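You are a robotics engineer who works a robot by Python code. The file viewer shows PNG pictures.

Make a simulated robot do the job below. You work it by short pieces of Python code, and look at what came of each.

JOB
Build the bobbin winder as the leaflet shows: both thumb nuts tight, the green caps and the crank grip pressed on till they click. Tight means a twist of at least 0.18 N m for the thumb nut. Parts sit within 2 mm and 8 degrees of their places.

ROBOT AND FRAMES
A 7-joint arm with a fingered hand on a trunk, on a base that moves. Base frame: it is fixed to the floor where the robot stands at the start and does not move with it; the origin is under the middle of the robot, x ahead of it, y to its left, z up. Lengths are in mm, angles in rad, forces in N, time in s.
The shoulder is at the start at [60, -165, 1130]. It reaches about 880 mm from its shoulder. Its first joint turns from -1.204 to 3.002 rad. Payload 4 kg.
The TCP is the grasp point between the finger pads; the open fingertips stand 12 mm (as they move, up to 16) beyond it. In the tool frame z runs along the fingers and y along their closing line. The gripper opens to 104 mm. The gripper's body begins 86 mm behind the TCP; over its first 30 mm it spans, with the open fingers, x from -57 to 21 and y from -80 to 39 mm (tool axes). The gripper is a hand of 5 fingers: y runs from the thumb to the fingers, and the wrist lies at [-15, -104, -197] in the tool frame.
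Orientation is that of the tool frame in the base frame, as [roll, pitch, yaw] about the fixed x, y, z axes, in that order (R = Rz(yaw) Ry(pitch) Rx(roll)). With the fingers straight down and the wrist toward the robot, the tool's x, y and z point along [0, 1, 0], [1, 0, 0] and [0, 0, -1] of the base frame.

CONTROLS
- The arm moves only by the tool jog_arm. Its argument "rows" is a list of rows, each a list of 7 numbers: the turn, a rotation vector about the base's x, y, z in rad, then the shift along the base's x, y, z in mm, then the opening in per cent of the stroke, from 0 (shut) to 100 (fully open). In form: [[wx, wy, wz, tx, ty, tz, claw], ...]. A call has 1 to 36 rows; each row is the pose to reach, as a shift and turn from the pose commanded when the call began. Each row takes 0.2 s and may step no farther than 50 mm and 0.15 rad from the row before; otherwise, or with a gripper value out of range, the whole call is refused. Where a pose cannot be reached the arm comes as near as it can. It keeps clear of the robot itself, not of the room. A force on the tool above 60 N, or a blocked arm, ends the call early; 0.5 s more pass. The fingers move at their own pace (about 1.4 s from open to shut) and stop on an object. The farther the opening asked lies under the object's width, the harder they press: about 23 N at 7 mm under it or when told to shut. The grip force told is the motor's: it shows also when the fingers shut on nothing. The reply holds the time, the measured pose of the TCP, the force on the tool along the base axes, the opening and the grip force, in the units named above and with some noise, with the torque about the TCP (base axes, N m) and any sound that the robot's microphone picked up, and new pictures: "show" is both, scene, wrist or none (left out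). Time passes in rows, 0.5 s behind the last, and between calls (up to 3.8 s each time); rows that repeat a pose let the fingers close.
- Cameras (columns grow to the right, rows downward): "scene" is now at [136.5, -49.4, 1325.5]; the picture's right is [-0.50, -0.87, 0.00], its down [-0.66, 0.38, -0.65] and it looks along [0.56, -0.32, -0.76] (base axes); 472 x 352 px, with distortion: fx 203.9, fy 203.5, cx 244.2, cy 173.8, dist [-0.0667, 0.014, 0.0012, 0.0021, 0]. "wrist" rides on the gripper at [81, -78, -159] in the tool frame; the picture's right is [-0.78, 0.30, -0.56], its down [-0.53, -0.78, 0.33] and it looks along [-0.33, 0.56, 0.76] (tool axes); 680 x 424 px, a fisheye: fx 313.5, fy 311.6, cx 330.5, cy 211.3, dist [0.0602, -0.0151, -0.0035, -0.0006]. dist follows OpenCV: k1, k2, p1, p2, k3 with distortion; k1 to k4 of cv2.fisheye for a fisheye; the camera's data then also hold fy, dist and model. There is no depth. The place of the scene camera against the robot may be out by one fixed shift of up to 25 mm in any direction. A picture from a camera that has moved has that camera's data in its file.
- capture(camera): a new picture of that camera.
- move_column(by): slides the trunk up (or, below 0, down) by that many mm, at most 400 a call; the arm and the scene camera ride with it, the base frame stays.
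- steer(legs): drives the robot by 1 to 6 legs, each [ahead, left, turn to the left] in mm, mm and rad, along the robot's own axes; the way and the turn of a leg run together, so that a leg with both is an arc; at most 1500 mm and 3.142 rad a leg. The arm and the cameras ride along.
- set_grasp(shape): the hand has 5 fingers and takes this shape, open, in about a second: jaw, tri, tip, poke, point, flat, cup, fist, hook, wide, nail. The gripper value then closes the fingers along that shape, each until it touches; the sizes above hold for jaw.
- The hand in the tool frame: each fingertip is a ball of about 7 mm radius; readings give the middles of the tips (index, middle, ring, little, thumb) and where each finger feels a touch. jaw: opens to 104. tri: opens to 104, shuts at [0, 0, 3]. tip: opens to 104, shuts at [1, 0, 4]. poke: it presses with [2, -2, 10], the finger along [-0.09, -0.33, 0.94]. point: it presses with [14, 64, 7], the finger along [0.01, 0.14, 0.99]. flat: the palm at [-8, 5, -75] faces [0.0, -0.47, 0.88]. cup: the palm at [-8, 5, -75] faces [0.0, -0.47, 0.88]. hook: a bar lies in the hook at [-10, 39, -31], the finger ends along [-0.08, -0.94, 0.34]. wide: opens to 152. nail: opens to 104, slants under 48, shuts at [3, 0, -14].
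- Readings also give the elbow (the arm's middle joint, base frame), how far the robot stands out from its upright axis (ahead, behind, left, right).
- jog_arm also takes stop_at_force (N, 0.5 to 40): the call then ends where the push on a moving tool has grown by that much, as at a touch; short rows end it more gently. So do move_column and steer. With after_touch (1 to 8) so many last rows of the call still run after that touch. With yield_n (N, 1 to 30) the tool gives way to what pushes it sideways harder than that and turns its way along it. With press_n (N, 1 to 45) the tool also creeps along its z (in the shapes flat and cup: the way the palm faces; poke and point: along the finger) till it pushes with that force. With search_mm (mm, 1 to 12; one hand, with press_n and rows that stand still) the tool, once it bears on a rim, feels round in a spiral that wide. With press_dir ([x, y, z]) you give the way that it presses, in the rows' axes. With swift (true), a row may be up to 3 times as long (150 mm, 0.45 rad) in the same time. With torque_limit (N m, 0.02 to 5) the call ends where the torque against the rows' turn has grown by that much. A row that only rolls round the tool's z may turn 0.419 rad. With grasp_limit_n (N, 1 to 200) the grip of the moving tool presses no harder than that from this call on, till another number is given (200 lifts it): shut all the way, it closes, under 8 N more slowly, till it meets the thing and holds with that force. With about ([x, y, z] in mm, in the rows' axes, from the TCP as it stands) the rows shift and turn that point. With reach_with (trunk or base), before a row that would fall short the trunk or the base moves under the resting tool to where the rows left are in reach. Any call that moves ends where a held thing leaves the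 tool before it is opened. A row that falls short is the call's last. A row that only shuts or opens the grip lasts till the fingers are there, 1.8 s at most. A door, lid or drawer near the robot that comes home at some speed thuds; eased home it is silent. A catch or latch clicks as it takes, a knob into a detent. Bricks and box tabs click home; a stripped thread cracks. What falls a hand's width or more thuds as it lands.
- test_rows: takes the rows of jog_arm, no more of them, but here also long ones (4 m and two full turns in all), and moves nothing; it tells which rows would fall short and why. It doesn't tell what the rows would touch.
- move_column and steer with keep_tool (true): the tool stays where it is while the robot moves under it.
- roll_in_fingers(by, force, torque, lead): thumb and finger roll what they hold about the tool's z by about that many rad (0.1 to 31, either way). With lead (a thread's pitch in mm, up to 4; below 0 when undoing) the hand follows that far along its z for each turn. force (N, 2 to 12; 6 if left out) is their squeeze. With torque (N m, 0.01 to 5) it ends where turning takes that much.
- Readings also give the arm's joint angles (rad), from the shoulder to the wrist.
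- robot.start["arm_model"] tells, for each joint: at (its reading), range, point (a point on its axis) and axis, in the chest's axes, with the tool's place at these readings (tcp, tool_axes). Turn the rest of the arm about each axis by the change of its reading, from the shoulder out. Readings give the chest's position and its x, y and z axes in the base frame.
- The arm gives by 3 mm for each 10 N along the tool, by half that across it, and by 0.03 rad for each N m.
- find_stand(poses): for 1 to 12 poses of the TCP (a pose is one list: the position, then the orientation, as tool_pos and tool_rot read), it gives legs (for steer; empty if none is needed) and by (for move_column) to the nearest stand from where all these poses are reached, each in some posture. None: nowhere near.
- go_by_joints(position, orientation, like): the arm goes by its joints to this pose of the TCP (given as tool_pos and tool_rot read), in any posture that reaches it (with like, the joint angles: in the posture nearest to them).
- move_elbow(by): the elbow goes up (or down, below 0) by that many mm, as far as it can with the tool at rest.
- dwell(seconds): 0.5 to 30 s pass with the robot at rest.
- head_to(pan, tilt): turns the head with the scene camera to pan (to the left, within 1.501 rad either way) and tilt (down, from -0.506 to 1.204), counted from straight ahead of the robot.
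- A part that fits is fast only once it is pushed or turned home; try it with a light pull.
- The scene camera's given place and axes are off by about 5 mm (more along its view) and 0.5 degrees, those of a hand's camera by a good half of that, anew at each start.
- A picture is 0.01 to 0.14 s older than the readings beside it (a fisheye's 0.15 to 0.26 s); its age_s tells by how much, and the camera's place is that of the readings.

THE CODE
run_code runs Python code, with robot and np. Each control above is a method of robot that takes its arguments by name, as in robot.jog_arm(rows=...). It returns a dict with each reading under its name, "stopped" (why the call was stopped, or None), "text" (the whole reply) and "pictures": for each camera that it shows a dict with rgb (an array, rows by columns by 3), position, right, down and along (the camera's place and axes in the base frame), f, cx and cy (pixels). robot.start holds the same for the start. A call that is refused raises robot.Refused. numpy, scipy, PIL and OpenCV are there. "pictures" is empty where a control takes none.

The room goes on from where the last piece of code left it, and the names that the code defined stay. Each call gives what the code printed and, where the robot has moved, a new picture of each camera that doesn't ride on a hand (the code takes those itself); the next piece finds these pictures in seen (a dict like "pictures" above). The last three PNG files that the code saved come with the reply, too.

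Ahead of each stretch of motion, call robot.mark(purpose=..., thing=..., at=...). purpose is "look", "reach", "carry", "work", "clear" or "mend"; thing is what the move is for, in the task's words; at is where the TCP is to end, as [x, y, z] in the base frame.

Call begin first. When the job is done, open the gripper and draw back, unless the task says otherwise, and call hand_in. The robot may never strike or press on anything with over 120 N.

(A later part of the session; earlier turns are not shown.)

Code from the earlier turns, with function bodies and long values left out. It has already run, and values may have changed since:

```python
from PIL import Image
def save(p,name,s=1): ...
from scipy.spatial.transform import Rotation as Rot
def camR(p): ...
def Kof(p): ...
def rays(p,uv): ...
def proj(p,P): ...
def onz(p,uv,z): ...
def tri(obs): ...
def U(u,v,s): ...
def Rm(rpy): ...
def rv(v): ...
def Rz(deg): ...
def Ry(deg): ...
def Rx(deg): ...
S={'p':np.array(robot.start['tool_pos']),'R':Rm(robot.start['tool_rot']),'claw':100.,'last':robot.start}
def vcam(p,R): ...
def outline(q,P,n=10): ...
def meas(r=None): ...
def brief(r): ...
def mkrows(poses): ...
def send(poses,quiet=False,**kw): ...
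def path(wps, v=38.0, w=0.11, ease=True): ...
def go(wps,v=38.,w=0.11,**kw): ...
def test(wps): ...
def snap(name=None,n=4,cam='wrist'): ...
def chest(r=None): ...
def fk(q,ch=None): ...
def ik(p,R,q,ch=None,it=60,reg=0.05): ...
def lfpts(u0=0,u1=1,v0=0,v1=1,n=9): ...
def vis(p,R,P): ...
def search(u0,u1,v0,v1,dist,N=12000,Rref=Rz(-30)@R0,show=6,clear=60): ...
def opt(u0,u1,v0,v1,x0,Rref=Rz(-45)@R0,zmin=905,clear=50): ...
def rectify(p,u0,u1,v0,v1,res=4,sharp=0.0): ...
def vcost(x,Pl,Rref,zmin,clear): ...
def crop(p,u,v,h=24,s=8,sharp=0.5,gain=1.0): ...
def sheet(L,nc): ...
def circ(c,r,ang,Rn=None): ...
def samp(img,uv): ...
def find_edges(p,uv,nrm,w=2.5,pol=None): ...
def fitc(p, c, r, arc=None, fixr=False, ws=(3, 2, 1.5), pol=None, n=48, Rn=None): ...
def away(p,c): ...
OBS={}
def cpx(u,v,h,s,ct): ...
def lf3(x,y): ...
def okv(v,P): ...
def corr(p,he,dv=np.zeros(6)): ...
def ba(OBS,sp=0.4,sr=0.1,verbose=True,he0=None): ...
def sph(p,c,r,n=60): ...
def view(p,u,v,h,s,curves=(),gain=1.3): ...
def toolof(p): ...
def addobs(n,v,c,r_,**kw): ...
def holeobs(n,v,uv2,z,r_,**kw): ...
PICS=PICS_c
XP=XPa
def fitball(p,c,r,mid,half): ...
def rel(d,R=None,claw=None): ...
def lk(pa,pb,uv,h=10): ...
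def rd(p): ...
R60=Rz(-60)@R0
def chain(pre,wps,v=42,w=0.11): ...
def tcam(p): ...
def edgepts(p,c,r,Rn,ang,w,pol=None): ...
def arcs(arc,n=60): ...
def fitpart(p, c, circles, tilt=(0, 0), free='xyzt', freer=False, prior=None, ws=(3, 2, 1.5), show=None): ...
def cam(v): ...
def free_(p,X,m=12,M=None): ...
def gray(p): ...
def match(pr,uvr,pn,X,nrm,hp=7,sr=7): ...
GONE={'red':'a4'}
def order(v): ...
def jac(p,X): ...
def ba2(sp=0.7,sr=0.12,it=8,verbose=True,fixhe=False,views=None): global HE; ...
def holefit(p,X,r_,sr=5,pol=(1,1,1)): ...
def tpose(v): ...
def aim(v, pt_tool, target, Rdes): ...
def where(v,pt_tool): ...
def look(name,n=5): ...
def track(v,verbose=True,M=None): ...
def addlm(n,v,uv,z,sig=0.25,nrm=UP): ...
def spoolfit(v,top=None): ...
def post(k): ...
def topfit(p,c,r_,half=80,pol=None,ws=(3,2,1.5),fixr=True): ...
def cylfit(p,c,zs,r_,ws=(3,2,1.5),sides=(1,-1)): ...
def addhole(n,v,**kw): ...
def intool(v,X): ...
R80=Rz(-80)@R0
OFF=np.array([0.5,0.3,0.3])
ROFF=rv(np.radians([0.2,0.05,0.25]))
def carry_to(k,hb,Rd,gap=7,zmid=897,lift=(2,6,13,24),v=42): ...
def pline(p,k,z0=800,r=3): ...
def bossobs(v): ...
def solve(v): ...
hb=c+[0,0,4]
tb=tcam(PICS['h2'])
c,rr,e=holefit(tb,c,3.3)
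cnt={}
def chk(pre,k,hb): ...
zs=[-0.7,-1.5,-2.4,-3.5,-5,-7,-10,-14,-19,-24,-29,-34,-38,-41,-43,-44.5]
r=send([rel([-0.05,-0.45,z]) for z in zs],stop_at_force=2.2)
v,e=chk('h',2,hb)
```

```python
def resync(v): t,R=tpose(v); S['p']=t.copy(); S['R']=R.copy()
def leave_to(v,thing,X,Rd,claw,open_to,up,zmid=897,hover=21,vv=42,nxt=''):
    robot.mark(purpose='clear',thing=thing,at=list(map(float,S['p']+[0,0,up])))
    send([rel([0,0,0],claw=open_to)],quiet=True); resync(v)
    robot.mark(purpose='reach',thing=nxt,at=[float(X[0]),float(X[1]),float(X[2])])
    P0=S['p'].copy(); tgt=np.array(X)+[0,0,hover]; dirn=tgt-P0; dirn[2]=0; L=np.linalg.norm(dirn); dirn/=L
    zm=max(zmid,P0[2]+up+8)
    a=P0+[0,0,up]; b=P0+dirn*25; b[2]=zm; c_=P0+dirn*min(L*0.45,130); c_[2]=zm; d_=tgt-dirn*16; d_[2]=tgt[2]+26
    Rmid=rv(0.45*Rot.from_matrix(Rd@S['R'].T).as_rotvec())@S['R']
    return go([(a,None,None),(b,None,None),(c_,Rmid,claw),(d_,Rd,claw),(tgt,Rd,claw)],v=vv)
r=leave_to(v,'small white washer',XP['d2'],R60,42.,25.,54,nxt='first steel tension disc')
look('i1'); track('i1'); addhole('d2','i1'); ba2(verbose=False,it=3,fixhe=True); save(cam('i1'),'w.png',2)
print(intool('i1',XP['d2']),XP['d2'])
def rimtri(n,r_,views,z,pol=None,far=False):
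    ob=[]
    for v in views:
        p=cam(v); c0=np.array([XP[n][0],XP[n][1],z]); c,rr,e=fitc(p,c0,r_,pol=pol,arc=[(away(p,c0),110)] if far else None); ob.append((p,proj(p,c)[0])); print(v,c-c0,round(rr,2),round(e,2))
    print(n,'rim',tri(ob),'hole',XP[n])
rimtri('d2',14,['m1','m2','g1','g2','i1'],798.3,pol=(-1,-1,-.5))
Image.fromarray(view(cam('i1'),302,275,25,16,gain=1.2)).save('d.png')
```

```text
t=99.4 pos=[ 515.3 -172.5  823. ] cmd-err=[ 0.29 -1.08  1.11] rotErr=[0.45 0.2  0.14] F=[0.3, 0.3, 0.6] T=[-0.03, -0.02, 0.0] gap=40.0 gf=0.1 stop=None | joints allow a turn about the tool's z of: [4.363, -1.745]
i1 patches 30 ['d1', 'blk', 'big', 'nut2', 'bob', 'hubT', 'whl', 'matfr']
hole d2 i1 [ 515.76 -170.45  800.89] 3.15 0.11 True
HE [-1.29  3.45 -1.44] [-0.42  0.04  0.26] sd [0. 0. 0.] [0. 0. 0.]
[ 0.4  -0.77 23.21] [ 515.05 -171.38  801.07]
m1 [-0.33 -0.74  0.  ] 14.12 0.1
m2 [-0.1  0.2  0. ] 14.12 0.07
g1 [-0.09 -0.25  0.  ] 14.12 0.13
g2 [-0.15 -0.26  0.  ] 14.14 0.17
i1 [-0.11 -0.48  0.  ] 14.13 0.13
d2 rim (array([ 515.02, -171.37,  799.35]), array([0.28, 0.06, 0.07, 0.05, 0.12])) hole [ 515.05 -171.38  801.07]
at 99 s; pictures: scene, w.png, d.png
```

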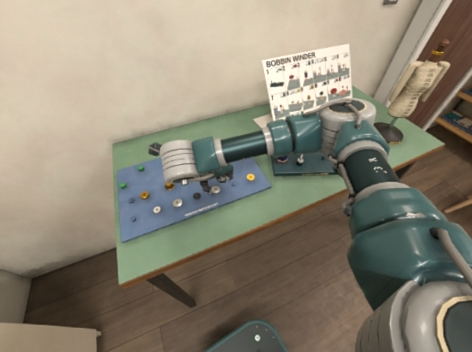

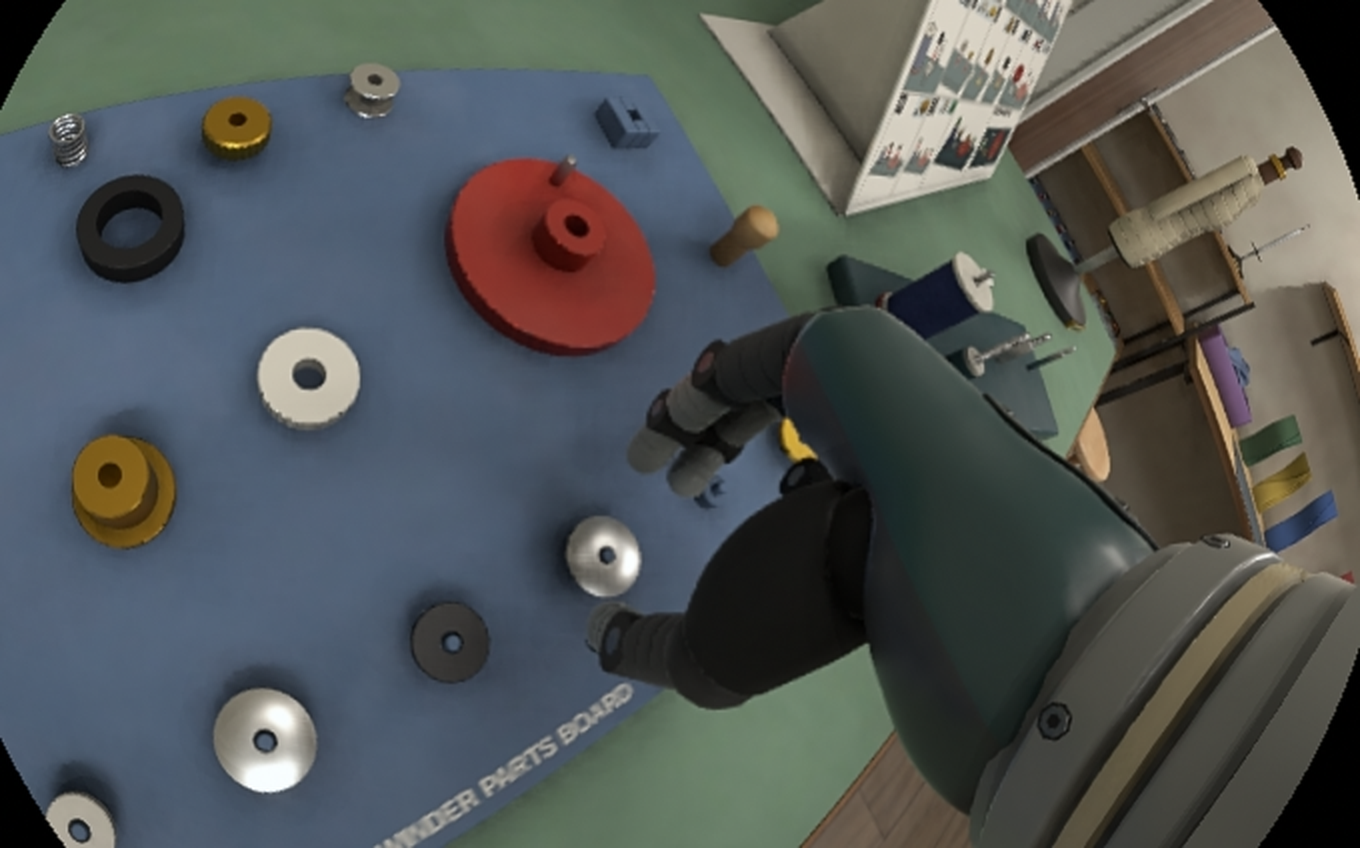

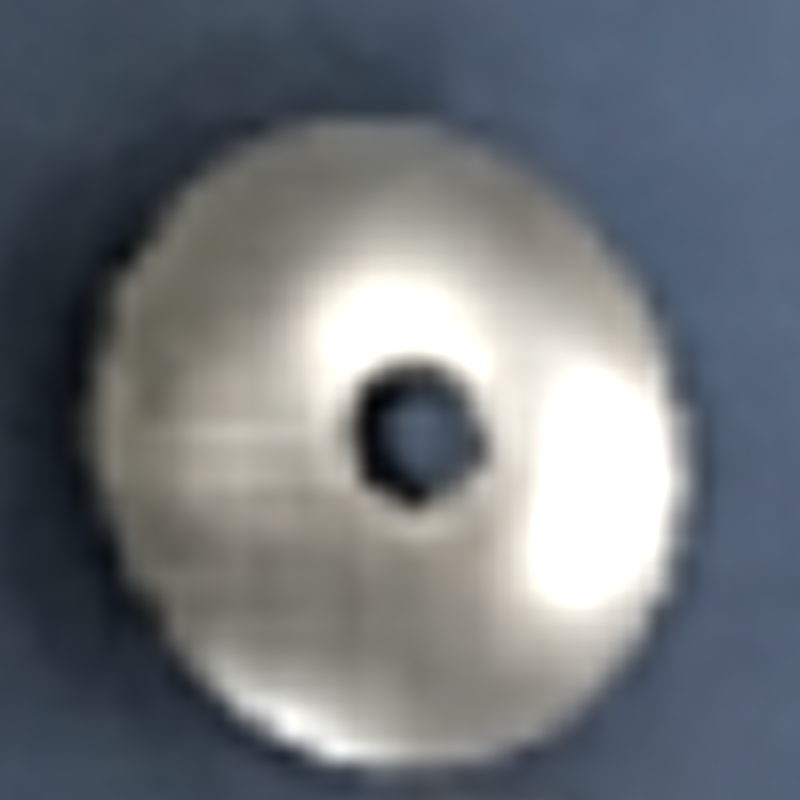

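```python
import io,contextlib
def quiet(f,*a,**k):
    with contextlib.redirect_stdout(io.StringIO()): return f(*a,**k)
def shot(pre,holes=(),n=5):
    cnt[pre]=cnt.get(pre,10)+1; v=pre+str(cnt[pre]); look(v,n); track(v,verbose=False)
    for h in holes: quiet(addhole,h,v)
    quiet(ba2,verbose=False,it=3,fixhe=True); print(v,'n',sum(v in o for o in OBS.values()),[h for h in holes if v in OBS[h]],'tool',tpose(v)[0]); return v
def descend(v,X,pt,Rd,claw,vv=8,**kw):
    pc,Rc=aim(v,pt,X,Rd)
    return go([(pc+[0,0,0.55*(S['p'][2]-pc[2])],Rc,None),(pc,Rc,claw)],v=vv,**kw)
r=descend('i1',XP['d2'],[0,1.0,1.8],R60,38)
v=shot('i',['d2']); pt=intool(v,XP['d2']); print(pt)
```

```text
t=100.6 pos=[ 514.  -168.6  802.1] cmd-err=[-0.41  0.96  1.61] rotErr=[0.16 0.12 0.17] F=[0.0, 0.7, 0.1] T=[-0.02, -0.01, -0.01] gap=39.0 gf=0.1 stop=None | joints allow a turn about the tool's z of: [4.363, -1.745]
i11 n 30 ['d2'] tool [ 514.39 -169.    801.67]
[-0.58  2.33  0.42]
at 101 s; pictures: scene
```

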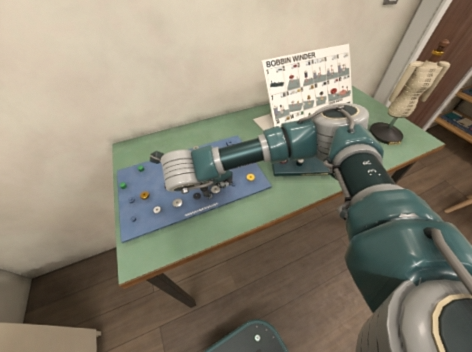

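```python
def close_on(v,pt,want,c1,c2,F,name=None):
    t,R=tpose(v); d=R@(np.array(pt)-want)
    r=send([rel(d,claw=float(c1)),rel(d,claw=float(c1-4)),rel(d,claw=float(c2))],grasp_limit_n=F); print(r['fingertips']); return r
close_on(v,pt,[0,1.0,1.4],36,12,3.5)
GONE['d2']='i12'; v=shot('i'); pt=intool(v,XP['d2']); print(pt)
tb=tcam(PICS[v]); c,rr,e=holefit(tb,pt,3.3); print(c,rr,e)
Image.fromarray(view(tb,318,272,40,10,gain=1.3)).save('d.png')
```

```text
t=102.3 pos=[ 514.8 -169.7  803.4] cmd-err=[0.23 1.29 1.93] rotErr=[0.16 0.12 0.17] F=[-0.6, -0.7, 0.2] T=[0.01, 0.01, -0.04] gap=18.4 gf=3.8 stop=None | mean force: [0.05, -0.07, 0.23] | touch: [[6.2, 10.9, 4.2], [-7.5, 11.6, 3.5], -, -, [-1.2, -13.3, 3.1]] | joints allow a turn about the tool's z of: [4.363, -1.745]
[[9.1, 15.9, 3.7], [-7.7, 18.2, 4.1], [-24.9, -7.6, -58.8], [-36.1, -8.7, -65.2], [0.4, -18.6, 3.0]]
i12 n 31 [] tool [ 515.23 -169.64  802.04]
[-1.02  1.36  0.67]
[-1.38  0.65  0.67] 3.3026596996390283 0.1236252114374158
at 102 s; pictures: scene, d.png
```

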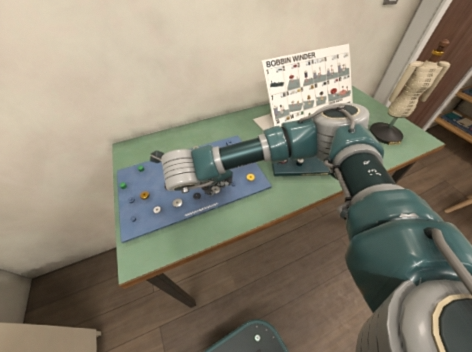

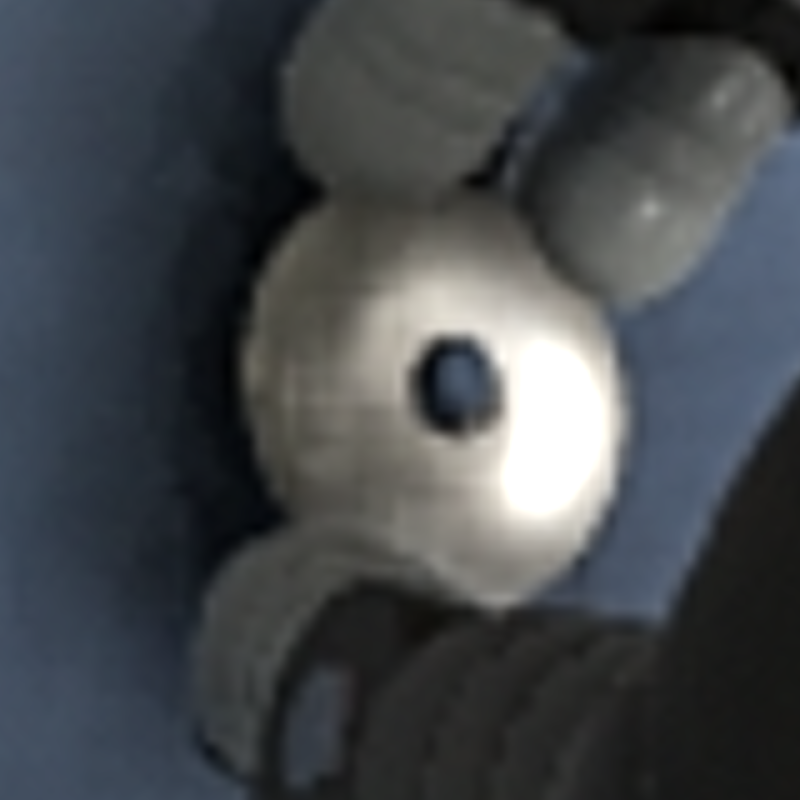

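```python
robot.mark(purpose='carry',thing='first steel tension disc onto the tension stud',at=[467,-467,826])
def carry_to(k,hb,Rd,gap=5,zmid=897,lift=(2,6,13,24),v=42,vprev=None):
    if vprev: resync(vprev)
    P0=S['p'].copy(); tgt=post(k)+[0,0,gap]-Rd@hb+OFF
    zm=max(zmid,tgt[2]+20); dirn=tgt-P0; dirn[2]=0; L=np.linalg.norm(dirn); dirn/=L
    Rmid=rv(0.5*Rot.from_matrix(Rd@S['R'].T).as_rotvec())@S['R']
    a=P0+dirn*min(30,L*.15); a[2]=P0[2]+0.62*(zm-P0[2]); b=P0+dirn*L*0.55; b[2]=zm+3; c_=tgt-dirn*14; c_[2]=zm-4
    poses=chain([rel([0,0,z]) for z in lift],[(a,None,None),(b,Rmid,None),(c_,ROFF@Rd,None),(tgt+[0,0,9],ROFF@Rd,None)],v=v)
    poses+=[(tgt+[0,0,z],ROFF@Rd,S['claw']) for z in (3.5,0)]
    return send(poses)
OFF=np.zeros(3); ROFF=np.eye(3)
hb=np.array([-1.2,0.8,4.2])
r=carry_to(2,hb,R80,vprev=v); print(r['fingertips'])
GONE['boss']='i12'
v=shot('j'); tb=tcam(PICS[v]); c,rr,e=holefit(tb,[-1.2,0.8,0.7],3.3); print(c,rr,e)
x,e,cv=fitpart(tb,c+[0,0,1.7],[(0,14.1,[(-50,35),(140,215)],(-1,-1,-1))],free='xy',ws=(2,1.5)); print(x,e)
hb=c+[0,0,3.5]; print(where(v,hb)-post(2))
Image.fromarray(view(tb,305,278,45,10,cv+pline(cam(v),2,819,3),gain=1.4)).save('d.png')
```

```text
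t=106.0 pos=[ 466.5 -467.2  869.6] cmd-err=[-1.82 -1.21 -0.1 ] rotErr=[ 0.17  0.2  -0.03] F=[0.7, -0.2, -0.4] T=[-0.01, -0.01, -0.01] gap=19.0 gf=3.5 stop=None | touch: [[5.3, 11.2, 4.2], [-7.0, 12.4, 3.4], -, -, [-1.3, -13.2, 2.8]] | joints allow a turn about the tool's z of: [4.712, -1.396]
[[8.3, 16.1, 4.4], [-8.7, 17.2, 3.3], [-24.3, -5.9, -61.4], [-36.6, -7.2, -67.0], [0.4, -18.6, 3.0]]
j11 n 31 [] tool [ 467.97 -467.35  869.85]
[-1.24  0.26  0.7 ] 3.1718634870546367 0.1767477936053938
[-1.02  0.35  2.4   0.    0.   14.1 ] 0.6306108800730601
[-0.45 -0.84  5.17]
at 106 s; pictures: scene, d.png
```

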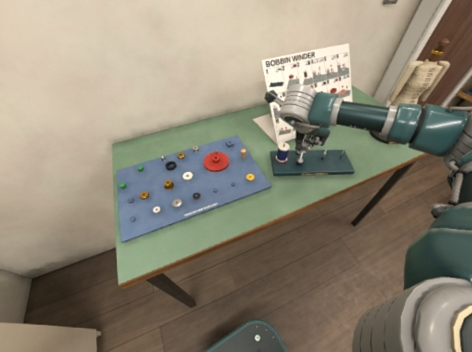

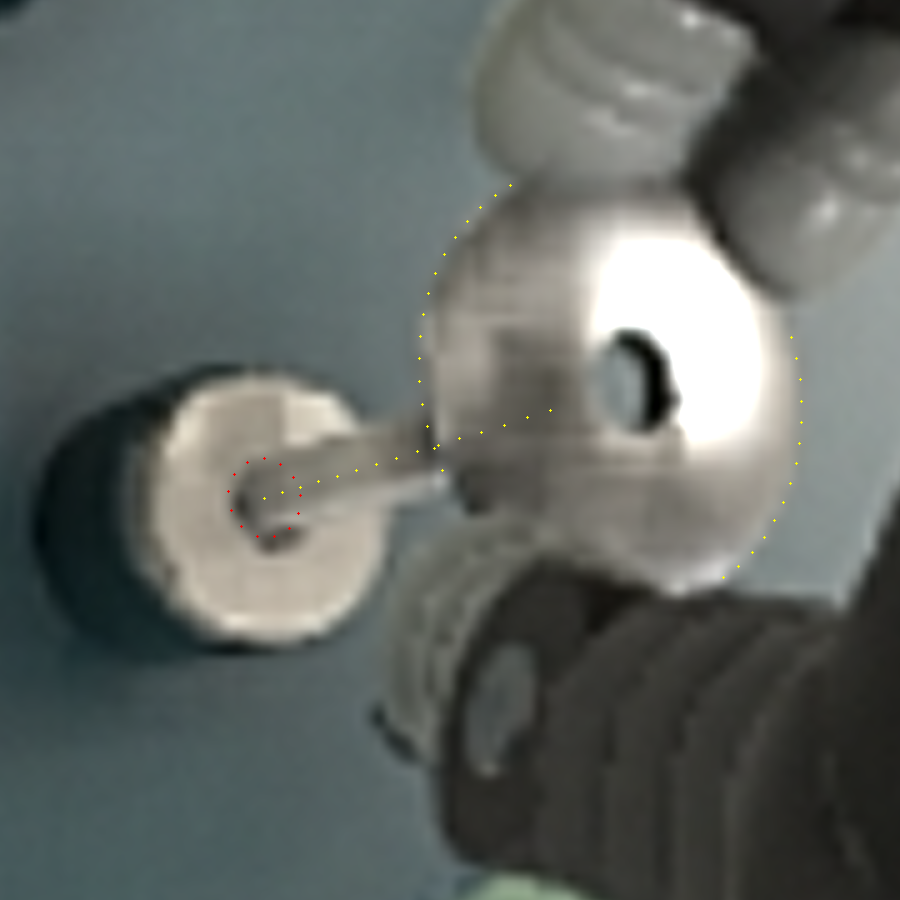

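```python
def fine(pre,k,hb,e,gap=1.3,tol=0.65,tries=2):
    for i in range(tries):
        dz=-max(e[2]-gap,0.0) if i==0 else -max(e[2]-0.7,0.0)
        send([rel([-e[0],-e[1],dz*0.6]),rel([-e[0],-e[1],dz])],quiet=True)
        v,e=chk(pre,k,hb)
        if np.hypot(*e[:2])<tol: break
    return v,e
def slide(e,depth,F=2.2,slow=7,step=5,k=0.85):
    zs=[-0.7,-1.5,-2.4,-3.5,-5,-7]; zs=[z for z in zs if -z<=slow]; z=zs[-1]; st=2
    while z>-depth+0.01:
        st=min(st+1,step); rem=depth+z
        z-=min(rem,st if rem>12 else 3 if rem>6.5 else 1.5); zs.append(z)
    r=send([rel([-k*e[0],-k*e[1],z]) for z in zs],stop_at_force=F); print(r['fingertips']); return r
hb=np.array([-1.15,0.3,4.2]); e=where(v,hb)-post(2)
v,e=fine('j',2,hb,e)
if np.hypot(*e[:2])<0.7:
    r=slide(e,e[2]+post(2)[2]-819+1.5)
    v,e=chk('j',2,hb); print(where(v,hb))
Image.fromarray(view(cam(v),318,275,45,10,gain=1.5)).save('d.png')
```

```text
j12 part-post [-0.54 -0.15  3.47] n 28
t=110.5 pos=[ 468.1 -466.7  824.1] cmd-err=[0. 0. 0.] rotErr=[0. 0. 0.] F=[0.4, 0.4, -0.1] T=[-0.02, 0.0, -0.02] gap=21.8 gf=3.6 stop=stopped in row 17: the force on the tool changed by as much as was asked; the commanded pose now lies on the row's line, as far along as the tool got | touch: [[5.7, 10.4, 4.4], [-8.8, 12.2, 3.3], -, -, [-0.5, -12.9, 3.4]] | joints allow a turn about the tool's z of: [4.712, -1.396] | stopped in row 17: the force on the tool changed by as much as was asked; the commanded pose now lies on the row's line, as far along as the tool got
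[[8.8, 15.2, 3.7], [-8.8, 16.3, 3.7], [-24.3, -5.9, -61.4], [-36.6, -7.2, -67.0], [0.4, -18.6, 3.0]]
j13 part-post [ -0.08  -0.48 -42.25] n 16
[ 467.17 -467.38  818.33]
at 110 s; pictures: scene, d.png
```

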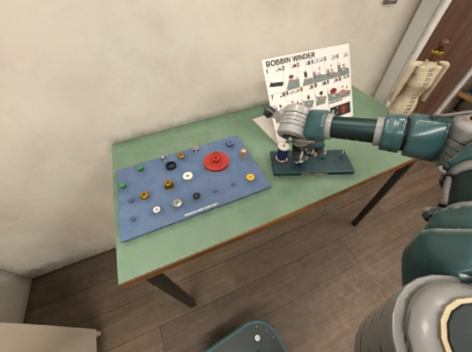

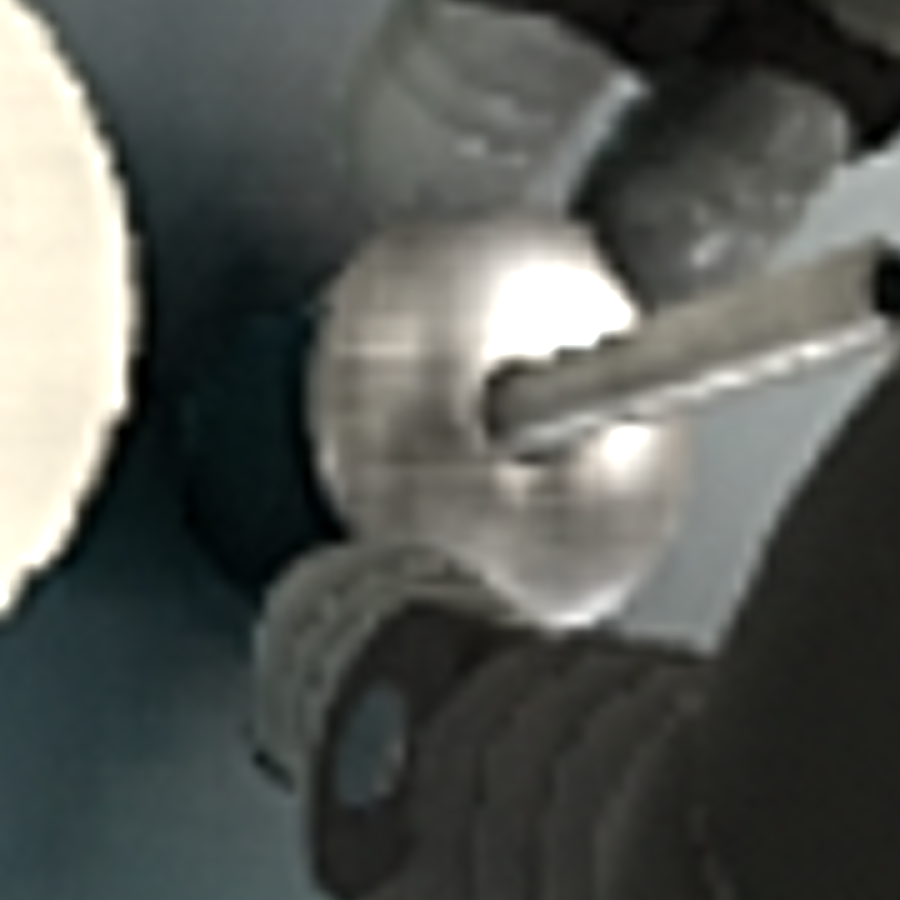

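```python
r=leave_to(v,'first steel tension disc',XP['d1'],R60,40.,33.,55,nxt='second steel tension disc')
v=shot('k',['d1']); print(intool(v,XP['d1']),XP['d1']); save(cam(v),'w.png',2)
if v in OBS['d1'] and np.hypot(*intool(v,XP['d1'])[:2])<5:
    r=descend(v,XP['d1'],[0,1.0,2.2],R60,38)
    v=shot('k',['d1']); pt=intool(v,XP['d1']); print(pt)
```

```text
t=115.7 pos=[528.1 -49.3 824.7] cmd-err=[-0.12  2.53  2.4 ] rotErr=[ 0.06 -0.03 -0.44] F=[-0.1, -0.3, -0.8] T=[-0.06, 0.0, 0.01] gap=41.6 gf=0.0 stop=None | joints allow a turn about the tool's z of: [4.014, -1.92]
k11 n 13 ['d1'] tool [528.23 -49.72 824.64]
[-1.05  1.72 23.21] [528.19 -51.78 801.44]
t=117.3 pos=[528.  -51.4 803.6] cmd-err=[0.32 1.63 2.31] rotErr=[-0.15 -0.16 -0.4 ] F=[0.1, 0.4, -0.1] T=[-0.01, 0.02, 0.02] gap=40.3 gf=0.1 stop=None | joints allow a turn about the tool's z of: [4.189, -1.92]
k12 n 10 ['d1'] tool [528.61 -50.31 802.64]
[-1.11  1.09  1.21]
at 117 s; pictures: scene, w.png
```

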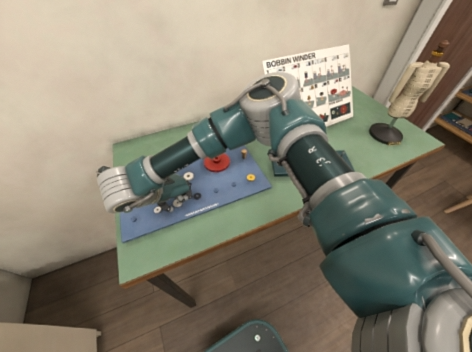

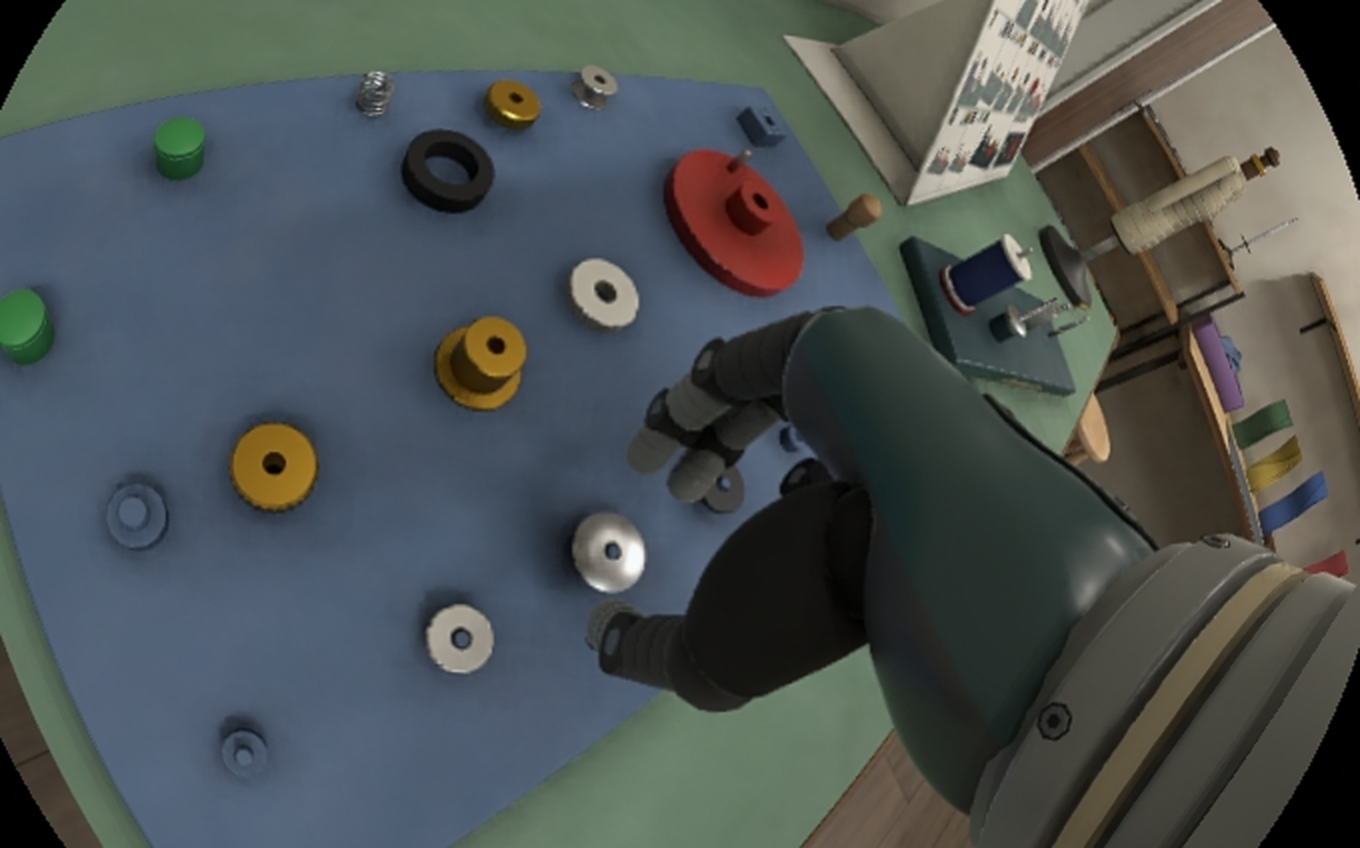

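```python
r=close_on(v,pt,[-0.3,1.1,1.2],36,12,3.5)
GONE['d1']='k13'; v=shot('k'); pt=intool(v,XP['d1']); print(pt)
tb=tcam(PICS[v]); c,rr,e=holefit(tb,pt,3.3); print(c,rr,e); im0=view(tb,305,278,45,8,gain=1.4)
def held(r,gmin,gmax): return r['stopped'] is None and gmin<r['finger_gap']<gmax and r['gripper_force']>2 and sum(isinstance(t_,list) for t_ in r.get('touch',[]))>=3
print(r.get('touch'))
if held(r,17,24):
    robot.mark(purpose='carry',thing='second steel tension disc onto the tension stud',at=[467,-467,829])
    hb=c+[0,0,3.5]
    r=carry_to(2,hb,R80,gap=4,vprev=v); print(r['fingertips'])
    v=shot('l'); tb=tcam(PICS[v]); c,rr,e=holefit(tb,c,3.3); print(c,rr,e)
    hb=c+[0,0,3.5]; e=where(v,hb)-post(2); print(e)
Image.fromarray(np.hstack([im0,view(tb,305,278,45,8,pline(cam(v),2,822,3),gain=1.4)])).save('d.png')
```

```text
t=119.0 pos=[527.9 -52.4 803.9] cmd-err=[0.93 1.02 2.62] rotErr=[-0.15 -0.16 -0.4 ] F=[0.2, 0.2, 0.0] T=[0.01, 0.01, -0.02] gap=19.9 gf=3.0 stop=None | mean force: [-0.01, 0.6, 0.4] | touch: [[5.9, 11.9, 4.1], [-8.3, 11.7, 3.6], -, -, [-1.0, -12.8, 3.1]] | joints allow a turn about the tool's z of: [4.189, -1.92]
[[9.1, 17.2, 4.4], [-9.3, 18.1, 4.6], [-25.4, -6.4, -60.2], [-36.2, -6.5, -66.3], [0.2, -18.5, 2.4]]
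k13 n 10 [] tool [528.09 -51.5  802.9 ]
[-0.09  0.36  1.35]
[0.04 1.17 1.35] 3.1676737046561887 0.12193994341604
[[5.9, 11.9, 4.1], [-8.3, 11.7, 3.6], None, None, [-1.0, -12.8, 3.1]]
t=122.9 pos=[ 466.4 -469.2  868.1] cmd-err=[-0.61 -3.46 -1.29] rotErr=[-0.12  0.15  0.26] F=[-0.1, -0.5, 0.0] T=[0.01, 0.01, 0.01] gap=19.8 gf=3.0 stop=None | touch: [[6.0, 12.0, 4.1], [-8.4, 12.4, 4.1], -, -, [-1.1, -11.9, 4.3]] | joints allow a turn about the tool's z of: [4.712, -1.396]
[[9.1, 17.2, 4.4], [-9.3, 18.1, 4.6], [-25.7, -5.9, -61.0], [-36.2, -6.5, -66.3], [1.0, -17.8, 2.6]]
l11 n 31 [] tool [ 465.52 -466.81  870.15]
[0.27 1.34 1.35] 3.162725640800583 0.05444780870323958
[-1.26 -1.16  4.82]
at 123 s; pictures: scene, d.png
```

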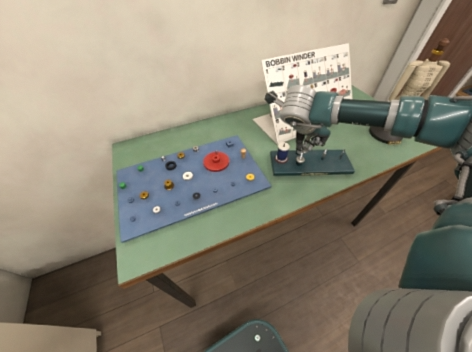

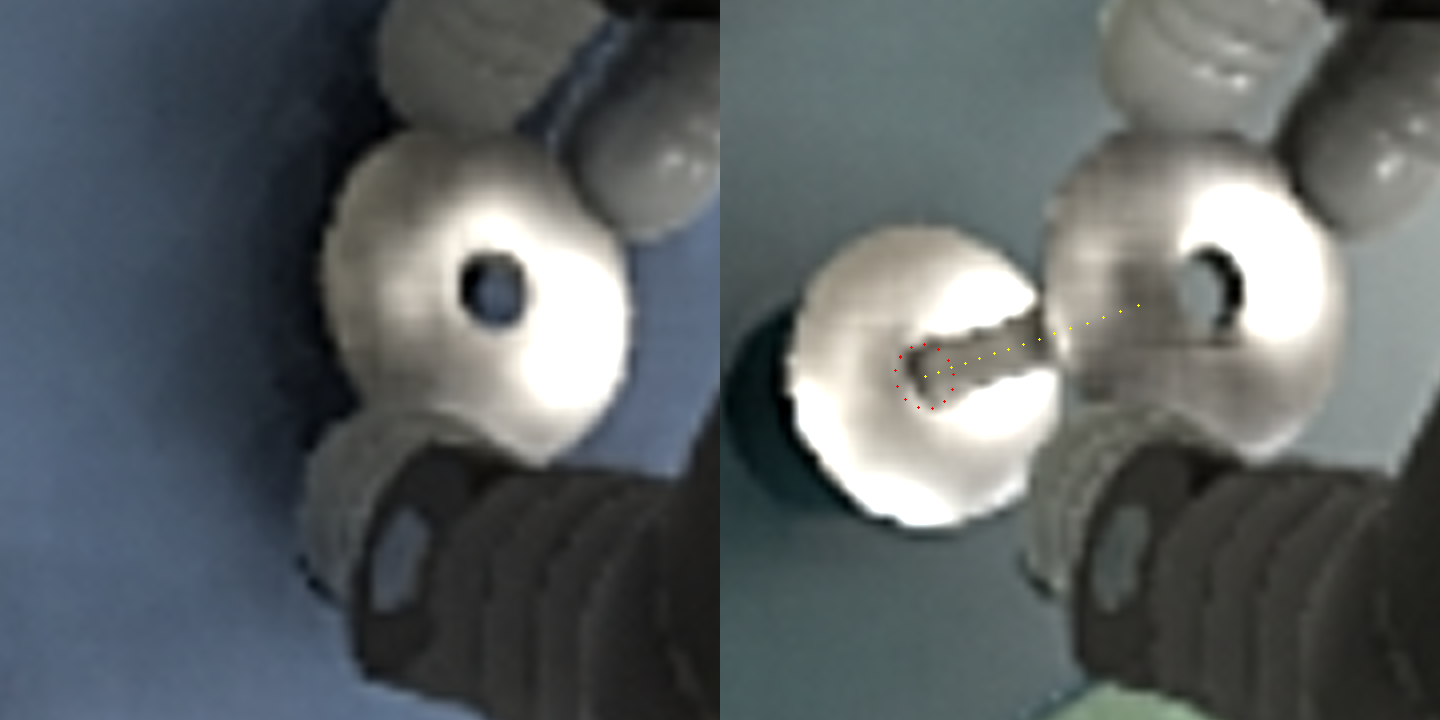

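```python
v,e=fine('l',2,hb,e)
if np.hypot(*e[:2])<0.7:
    r=slide(e,e[2]+post(2)[2]-826.5)
    v,e=chk('l',2,hb); print(where(v,hb))
Image.fromarray(view(cam(v),318,275,45,10,gain=1.5)).save('d.png')
```

```text
l12 part-post [ 0.38 -0.58 -0.3 ] n 30
l13 part-post [ 0.43  0.04 -0.76] n 30
t=127.5 pos=[ 466.2 -464.2  833.7] cmd-err=[-1.33 -0.16  1.24] rotErr=[-0.18  0.14  0.31] F=[-0.6, -0.8, 0.0] T=[0.0, 0.02, -0.01] gap=19.3 gf=3.7 stop=None | touch: [[5.7, 13.7, 3.8], [-7.8, 13.3, 3.5], -, -, [-1.1, -11.6, 4.0]] | joints allow a turn about the tool's z of: [4.712, -1.396]
[[9.7, 17.9, 3.8], [-9.3, 18.1, 4.6], [-25.7, -5.9, -61.0], [-36.2, -6.5, -66.3], [-0.5, -17.7, 2.3]]
l14 part-post [ -0.35   0.65 -31.83] n 21
[ 466.88 -466.2   828.63]
at 128 s; pictures: scene, d.png
```

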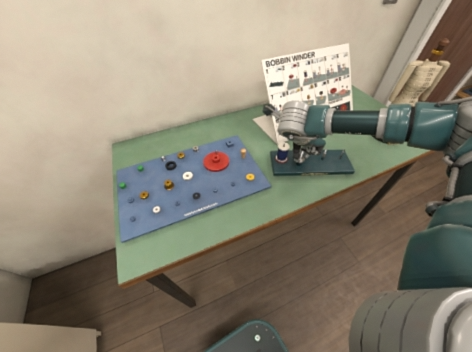

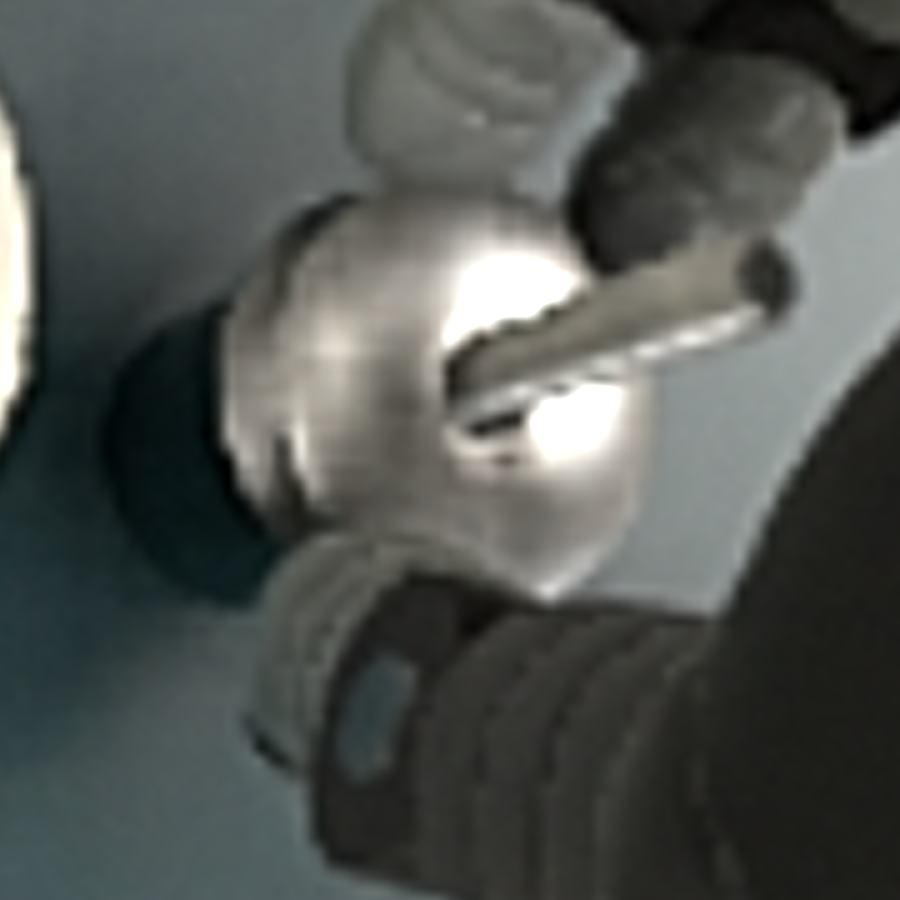

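```python
r=leave_to(v,'second steel tension disc',XP['w1'],R60,33.,33.,46,nxt='second small white washer')
v=shot('n',['w1']); print(intool(v,XP['w1']),XP['w1']); save(cam(v),'w.png',2)
if v in OBS['w1'] and np.hypot(*intool(v,XP['w1'])[:2])<5:
    r=descend(v,XP['w1'],[0,1.2,1.8],R60,30)
    v=shot('n',['w1']); pt=intool(v,XP['w1']); print(pt)
```

```text
t=132.3 pos=[536.    9.5 821.2] cmd-err=[ 1.23  1.58 -1.18] rotErr=[ 0.41 -0.29 -0.03] F=[0.5, 1.1, 0.9] T=[0.01, 0.0, -0.04] gap=33.5 gf=0.0 stop=None | joints allow a turn about the tool's z of: [4.014, -1.92]
n11 n 9 ['w1'] tool [536.43   8.12 824.64]
[-1.74 -0.7  23.43] [534.75   7.96 801.19]
t=133.5 pos=[533.8   8.8 800.2] cmd-err=[ 1.31  0.01 -0.53] rotErr=[ 0.45 -0.49 -0.15] F=[-1.1, 0.5, 3.4] T=[0.04, 0.05, 0.02] gap=30.9 gf=0.2 stop=None | touch: [[11.7, 22.7, 11.7], -, -, -, [3.1, -26.4, 11.8]] | joints allow a turn about the tool's z of: [4.014, -1.92]
n12 n 8 ['w1'] tool [534.04  10.69 800.35]
[-0.77  2.79 -1.14]
at 133 s; pictures: scene, w.png
```

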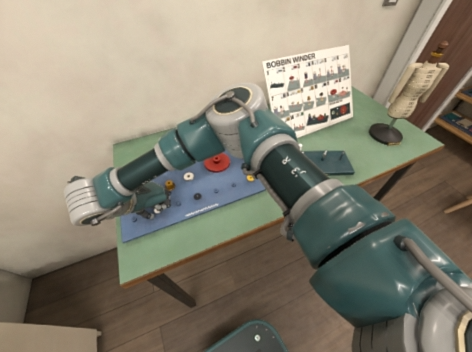

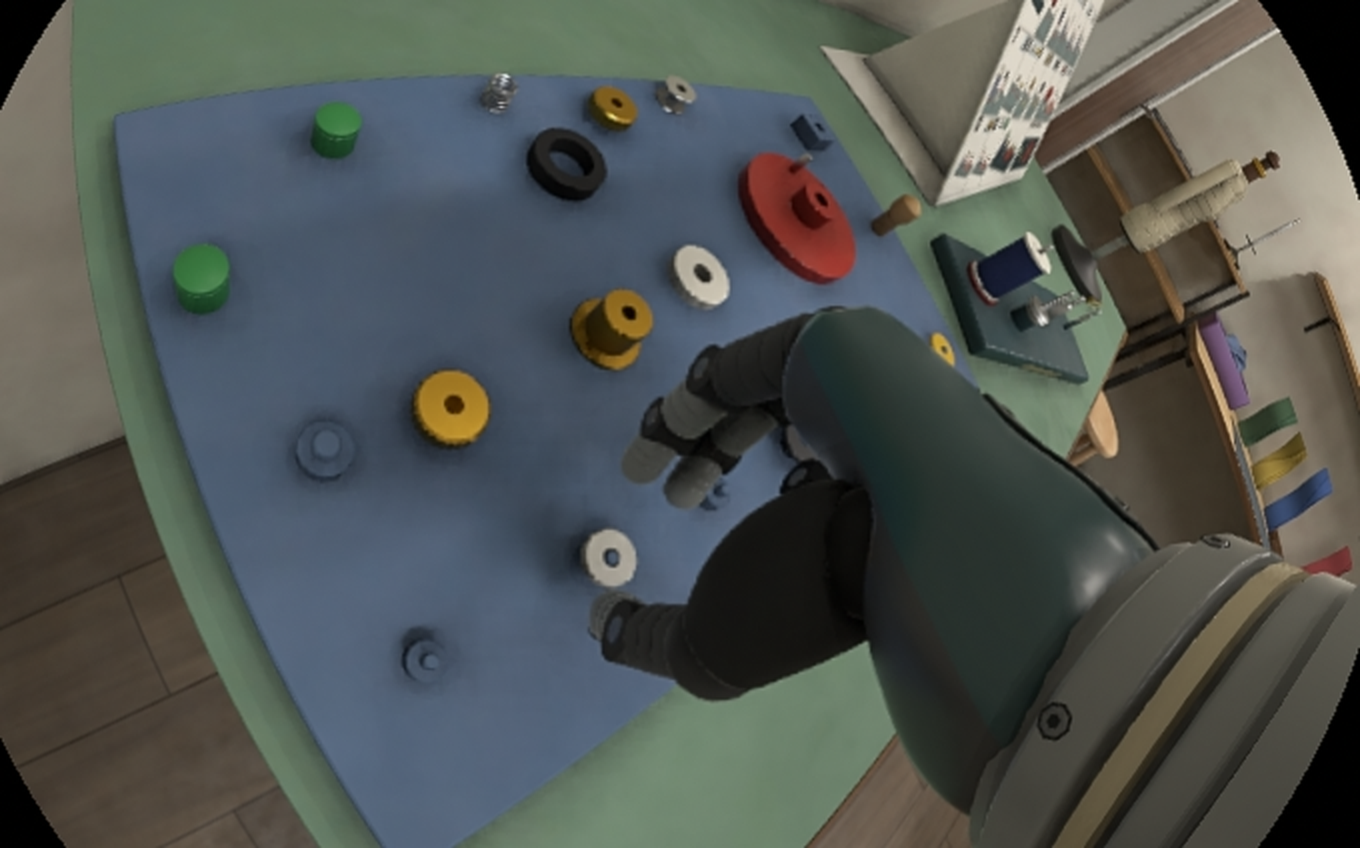

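```python
_path=path
def path(wps,v=38.,w=0.11,ease=True):
    L=_path(wps,v,w,ease)
    if not ease: return L
    p,R,c=L[-1]; q=L[-2][0] if len(L)>1 else S['p']
    return L[:-1]+[(p+(q-p)*0.12,R,c),(p,R,c)]
def nudge(d,claw=None,R=None):
    d=np.array(d,float); return send([rel(d*0.7,claw=claw,R=R),rel(d*0.97,claw=claw,R=R),rel(d,claw=claw,R=R)],quiet=True)
t,R=tpose(v); d=R@np.array([-0.6,1.4,0])
r=nudge([d[0],d[1],3.3]); brief(r)
v=shot('n',['w1']); pt=intool(v,XP['w1']); print(pt)
```

```text
t=134.5 pos=[534.7   7.6 802.9] cmd-err=[ 2.03  0.32 -1.13] rotErr=[ 0.37 -0.47 -0.15] F=[-0.8, -0.1, -0.2] T=[0.03, 0.01, 0.0] gap=32.3 gf=0.1 stop=None | joints allow a turn about the tool's z of: [4.014, -1.92]
n13 n 8 ['w1'] tool [534.05   9.1  802.26]
[0.   1.46 0.62]
at 135 s; pictures: scene
```

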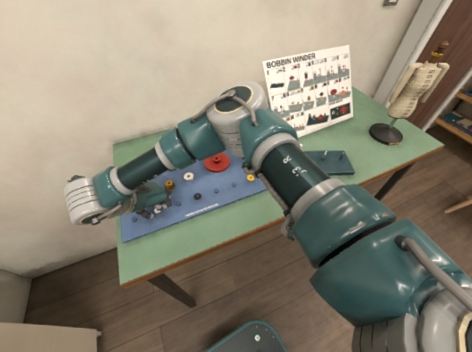

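```python
def carry_to(k,hb,Rd,gap=4,zmid=897,lift=(2,6,13,24),v=42,vprev=None,target=None):
    if vprev: resync(vprev)
    P0=S['p'].copy(); tgt=(post(k) if target is None else target)+[0,0,gap]-Rd@hb
    zm=max(zmid,tgt[2]+20); dirn=tgt-P0; dirn[2]=0; L=np.linalg.norm(dirn); dirn/=L
    Rmid=rv(0.5*Rot.from_matrix(Rd@S['R'].T).as_rotvec())@S['R']
    a=P0+dirn*min(30,L*.15); a[2]=P0[2]+0.62*(zm-P0[2]); b=P0+dirn*L*0.55; b[2]=zm+3; c_=tgt-dirn*14; c_[2]=zm-4
    poses=chain([rel([0,0,z]) for z in lift],[(a,None,None),(b,Rmid,None),(c_,Rd,None),(tgt+[0,0,8],Rd,None)],v=v)
    poses=poses[:-2]+[(tgt+[0,0,z],Rd,S['claw']) for z in (8,2.5,0.3,0)]
    while poses:
        r=send(poses[:36]); poses=poses[36:]
        if r['stopped']: break
    return r
def fine(pre,k,hb,e,gap=1.6,tol=0.6,tries=2):
    for i in range(tries):
        if np.hypot(*e[:2])<tol and (i>0 or e[2]<4.5): break
        dz=-max(e[2]-(gap if i==0 else 0.8),0.0)
        nudge([-e[0],-e[1],dz]); globals()['v'],e=chk(pre,k,hb)
    return globals()['v'],e
r=send([rel([0,0,0],claw=5.)],grasp_limit_n=4)
GONE['w1']='n14'; v=shot('n'); pt=intool(v,XP['w1']); print(pt)
tb=tcam(PICS[v]); c,rr,e=holefit(tb,pt,3.3); print(c,rr,e); im0=view(tb,305,278,45,8,gain=1.4)
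if held(r,9,15):
    robot.mark(purpose='carry',thing='second small white washer onto the tension stud',at=[467,-467,837])
    hb=c+[0,0,4]
    r=carry_to(2,hb,R80,gap=4,vprev=v); print(r['fingertips'])
    v=shot('o'); tb=tcam(PICS[v]); c,rr,e=holefit(tb,c,3.3); print(c,rr,e)
    hb=c+[0,0,4]; e=where(v,hb)-post(2); print(e)
Image.fromarray(np.hstack([im0,view(tb,305,278,45,8,pline(cam(v),2,825.5,3),gain=1.4)])).save('d.png')
```

```text
t=135.6 pos=[534.8   7.6 802.9] cmd-err=[ 2.13  0.32 -1.13] rotErr=[ 0.37 -0.47 -0.15] F=[1.2, 0.0, 0.0] T=[0.01, -0.02, -0.01] gap=16.5 gf=4.0 stop=None | mean force: [0.24, 0.0, -0.07] | touch: [[6.0, 7.5, 3.0], [-5.8, 9.4, 4.0], -, -, [-0.5, -9.2, 3.0]] | joints allow a turn about the tool's z of: [4.014, -1.92]
n14 n 8 [] tool [534.11   8.67 802.76]
[0.17 1.09 1.05]
[-0.29  1.99  1.05] 3.1876326625446296 0.07558514285933855
at 136 s; pictures: scene, d.png
```

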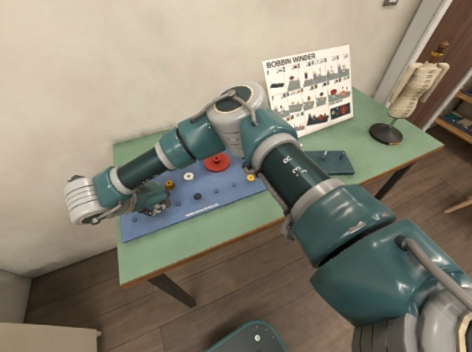

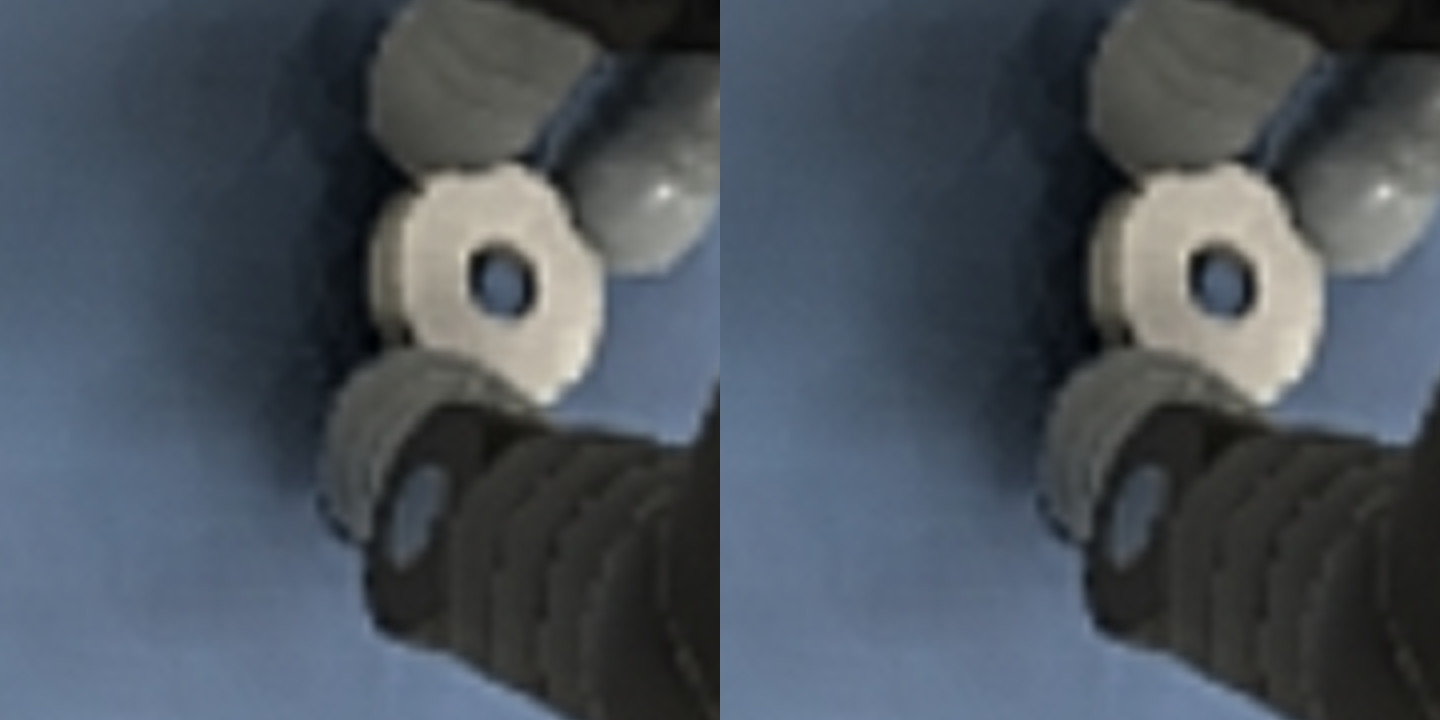

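```python
robot.mark(purpose='carry',thing='second small white washer onto the tension stud',at=[467,-467,837])
hb=c+[0,0,4]
r=carry_to(2,hb,R80,gap=4,vprev=v); print(r['fingertips'])
v=shot('o'); tb=tcam(PICS[v]); c2,rr,ee=holefit(tb,c,3.3); print(c2,rr,ee)
im0=view(tb,305,278,45,8,pline(cam(v),2,825.5,3),gain=1.4)
if ee<0.2 and np.linalg.norm(c2-c)<1.5:
    hb=c2+[0,0,4]; e=where(v,hb)-post(2); print(e)
    v,e=fine('o',2,hb,e)
    if np.hypot(*e[:2])<0.65:
        r=slide(e,e[2]+post(2)[2]-831)
        v,e=chk('o',2,hb); print(where(v,hb))
Image.fromarray(np.hstack([im0,view(cam(v),305,278,45,8,gain=1.4)])).save('d.png')
```

```text
t=140.0 pos=[ 465.9 -466.3  869.9] cmd-err=[-1.32 -1.38  0.45] rotErr=[-0.04  0.05  0.26] F=[-0.1, -0.1, -0.1] T=[0.0, -0.01, -0.03] gap=13.7 gf=2.8 stop=None | touch: [[6.0, 8.2, 3.1], [-6.9, 9.8, 3.9], -, -, [0.1, -8.8, 4.1]] | joints allow a turn about the tool's z of: [4.712, -1.396]
[[9.8, 13.2, 3.8], [-8.9, 13.2, 2.5], [-24.4, -6.2, -61.3], [-37.4, -6.7, -66.6], [1.0, -15.1, 2.7]]
o11 n 32 [] tool [ 466.45 -465.94  869.89]
[0.95 0.81 1.05] 3.2921316973688235 0.16700904564889107
at 140 s; pictures: scene, d.png
```

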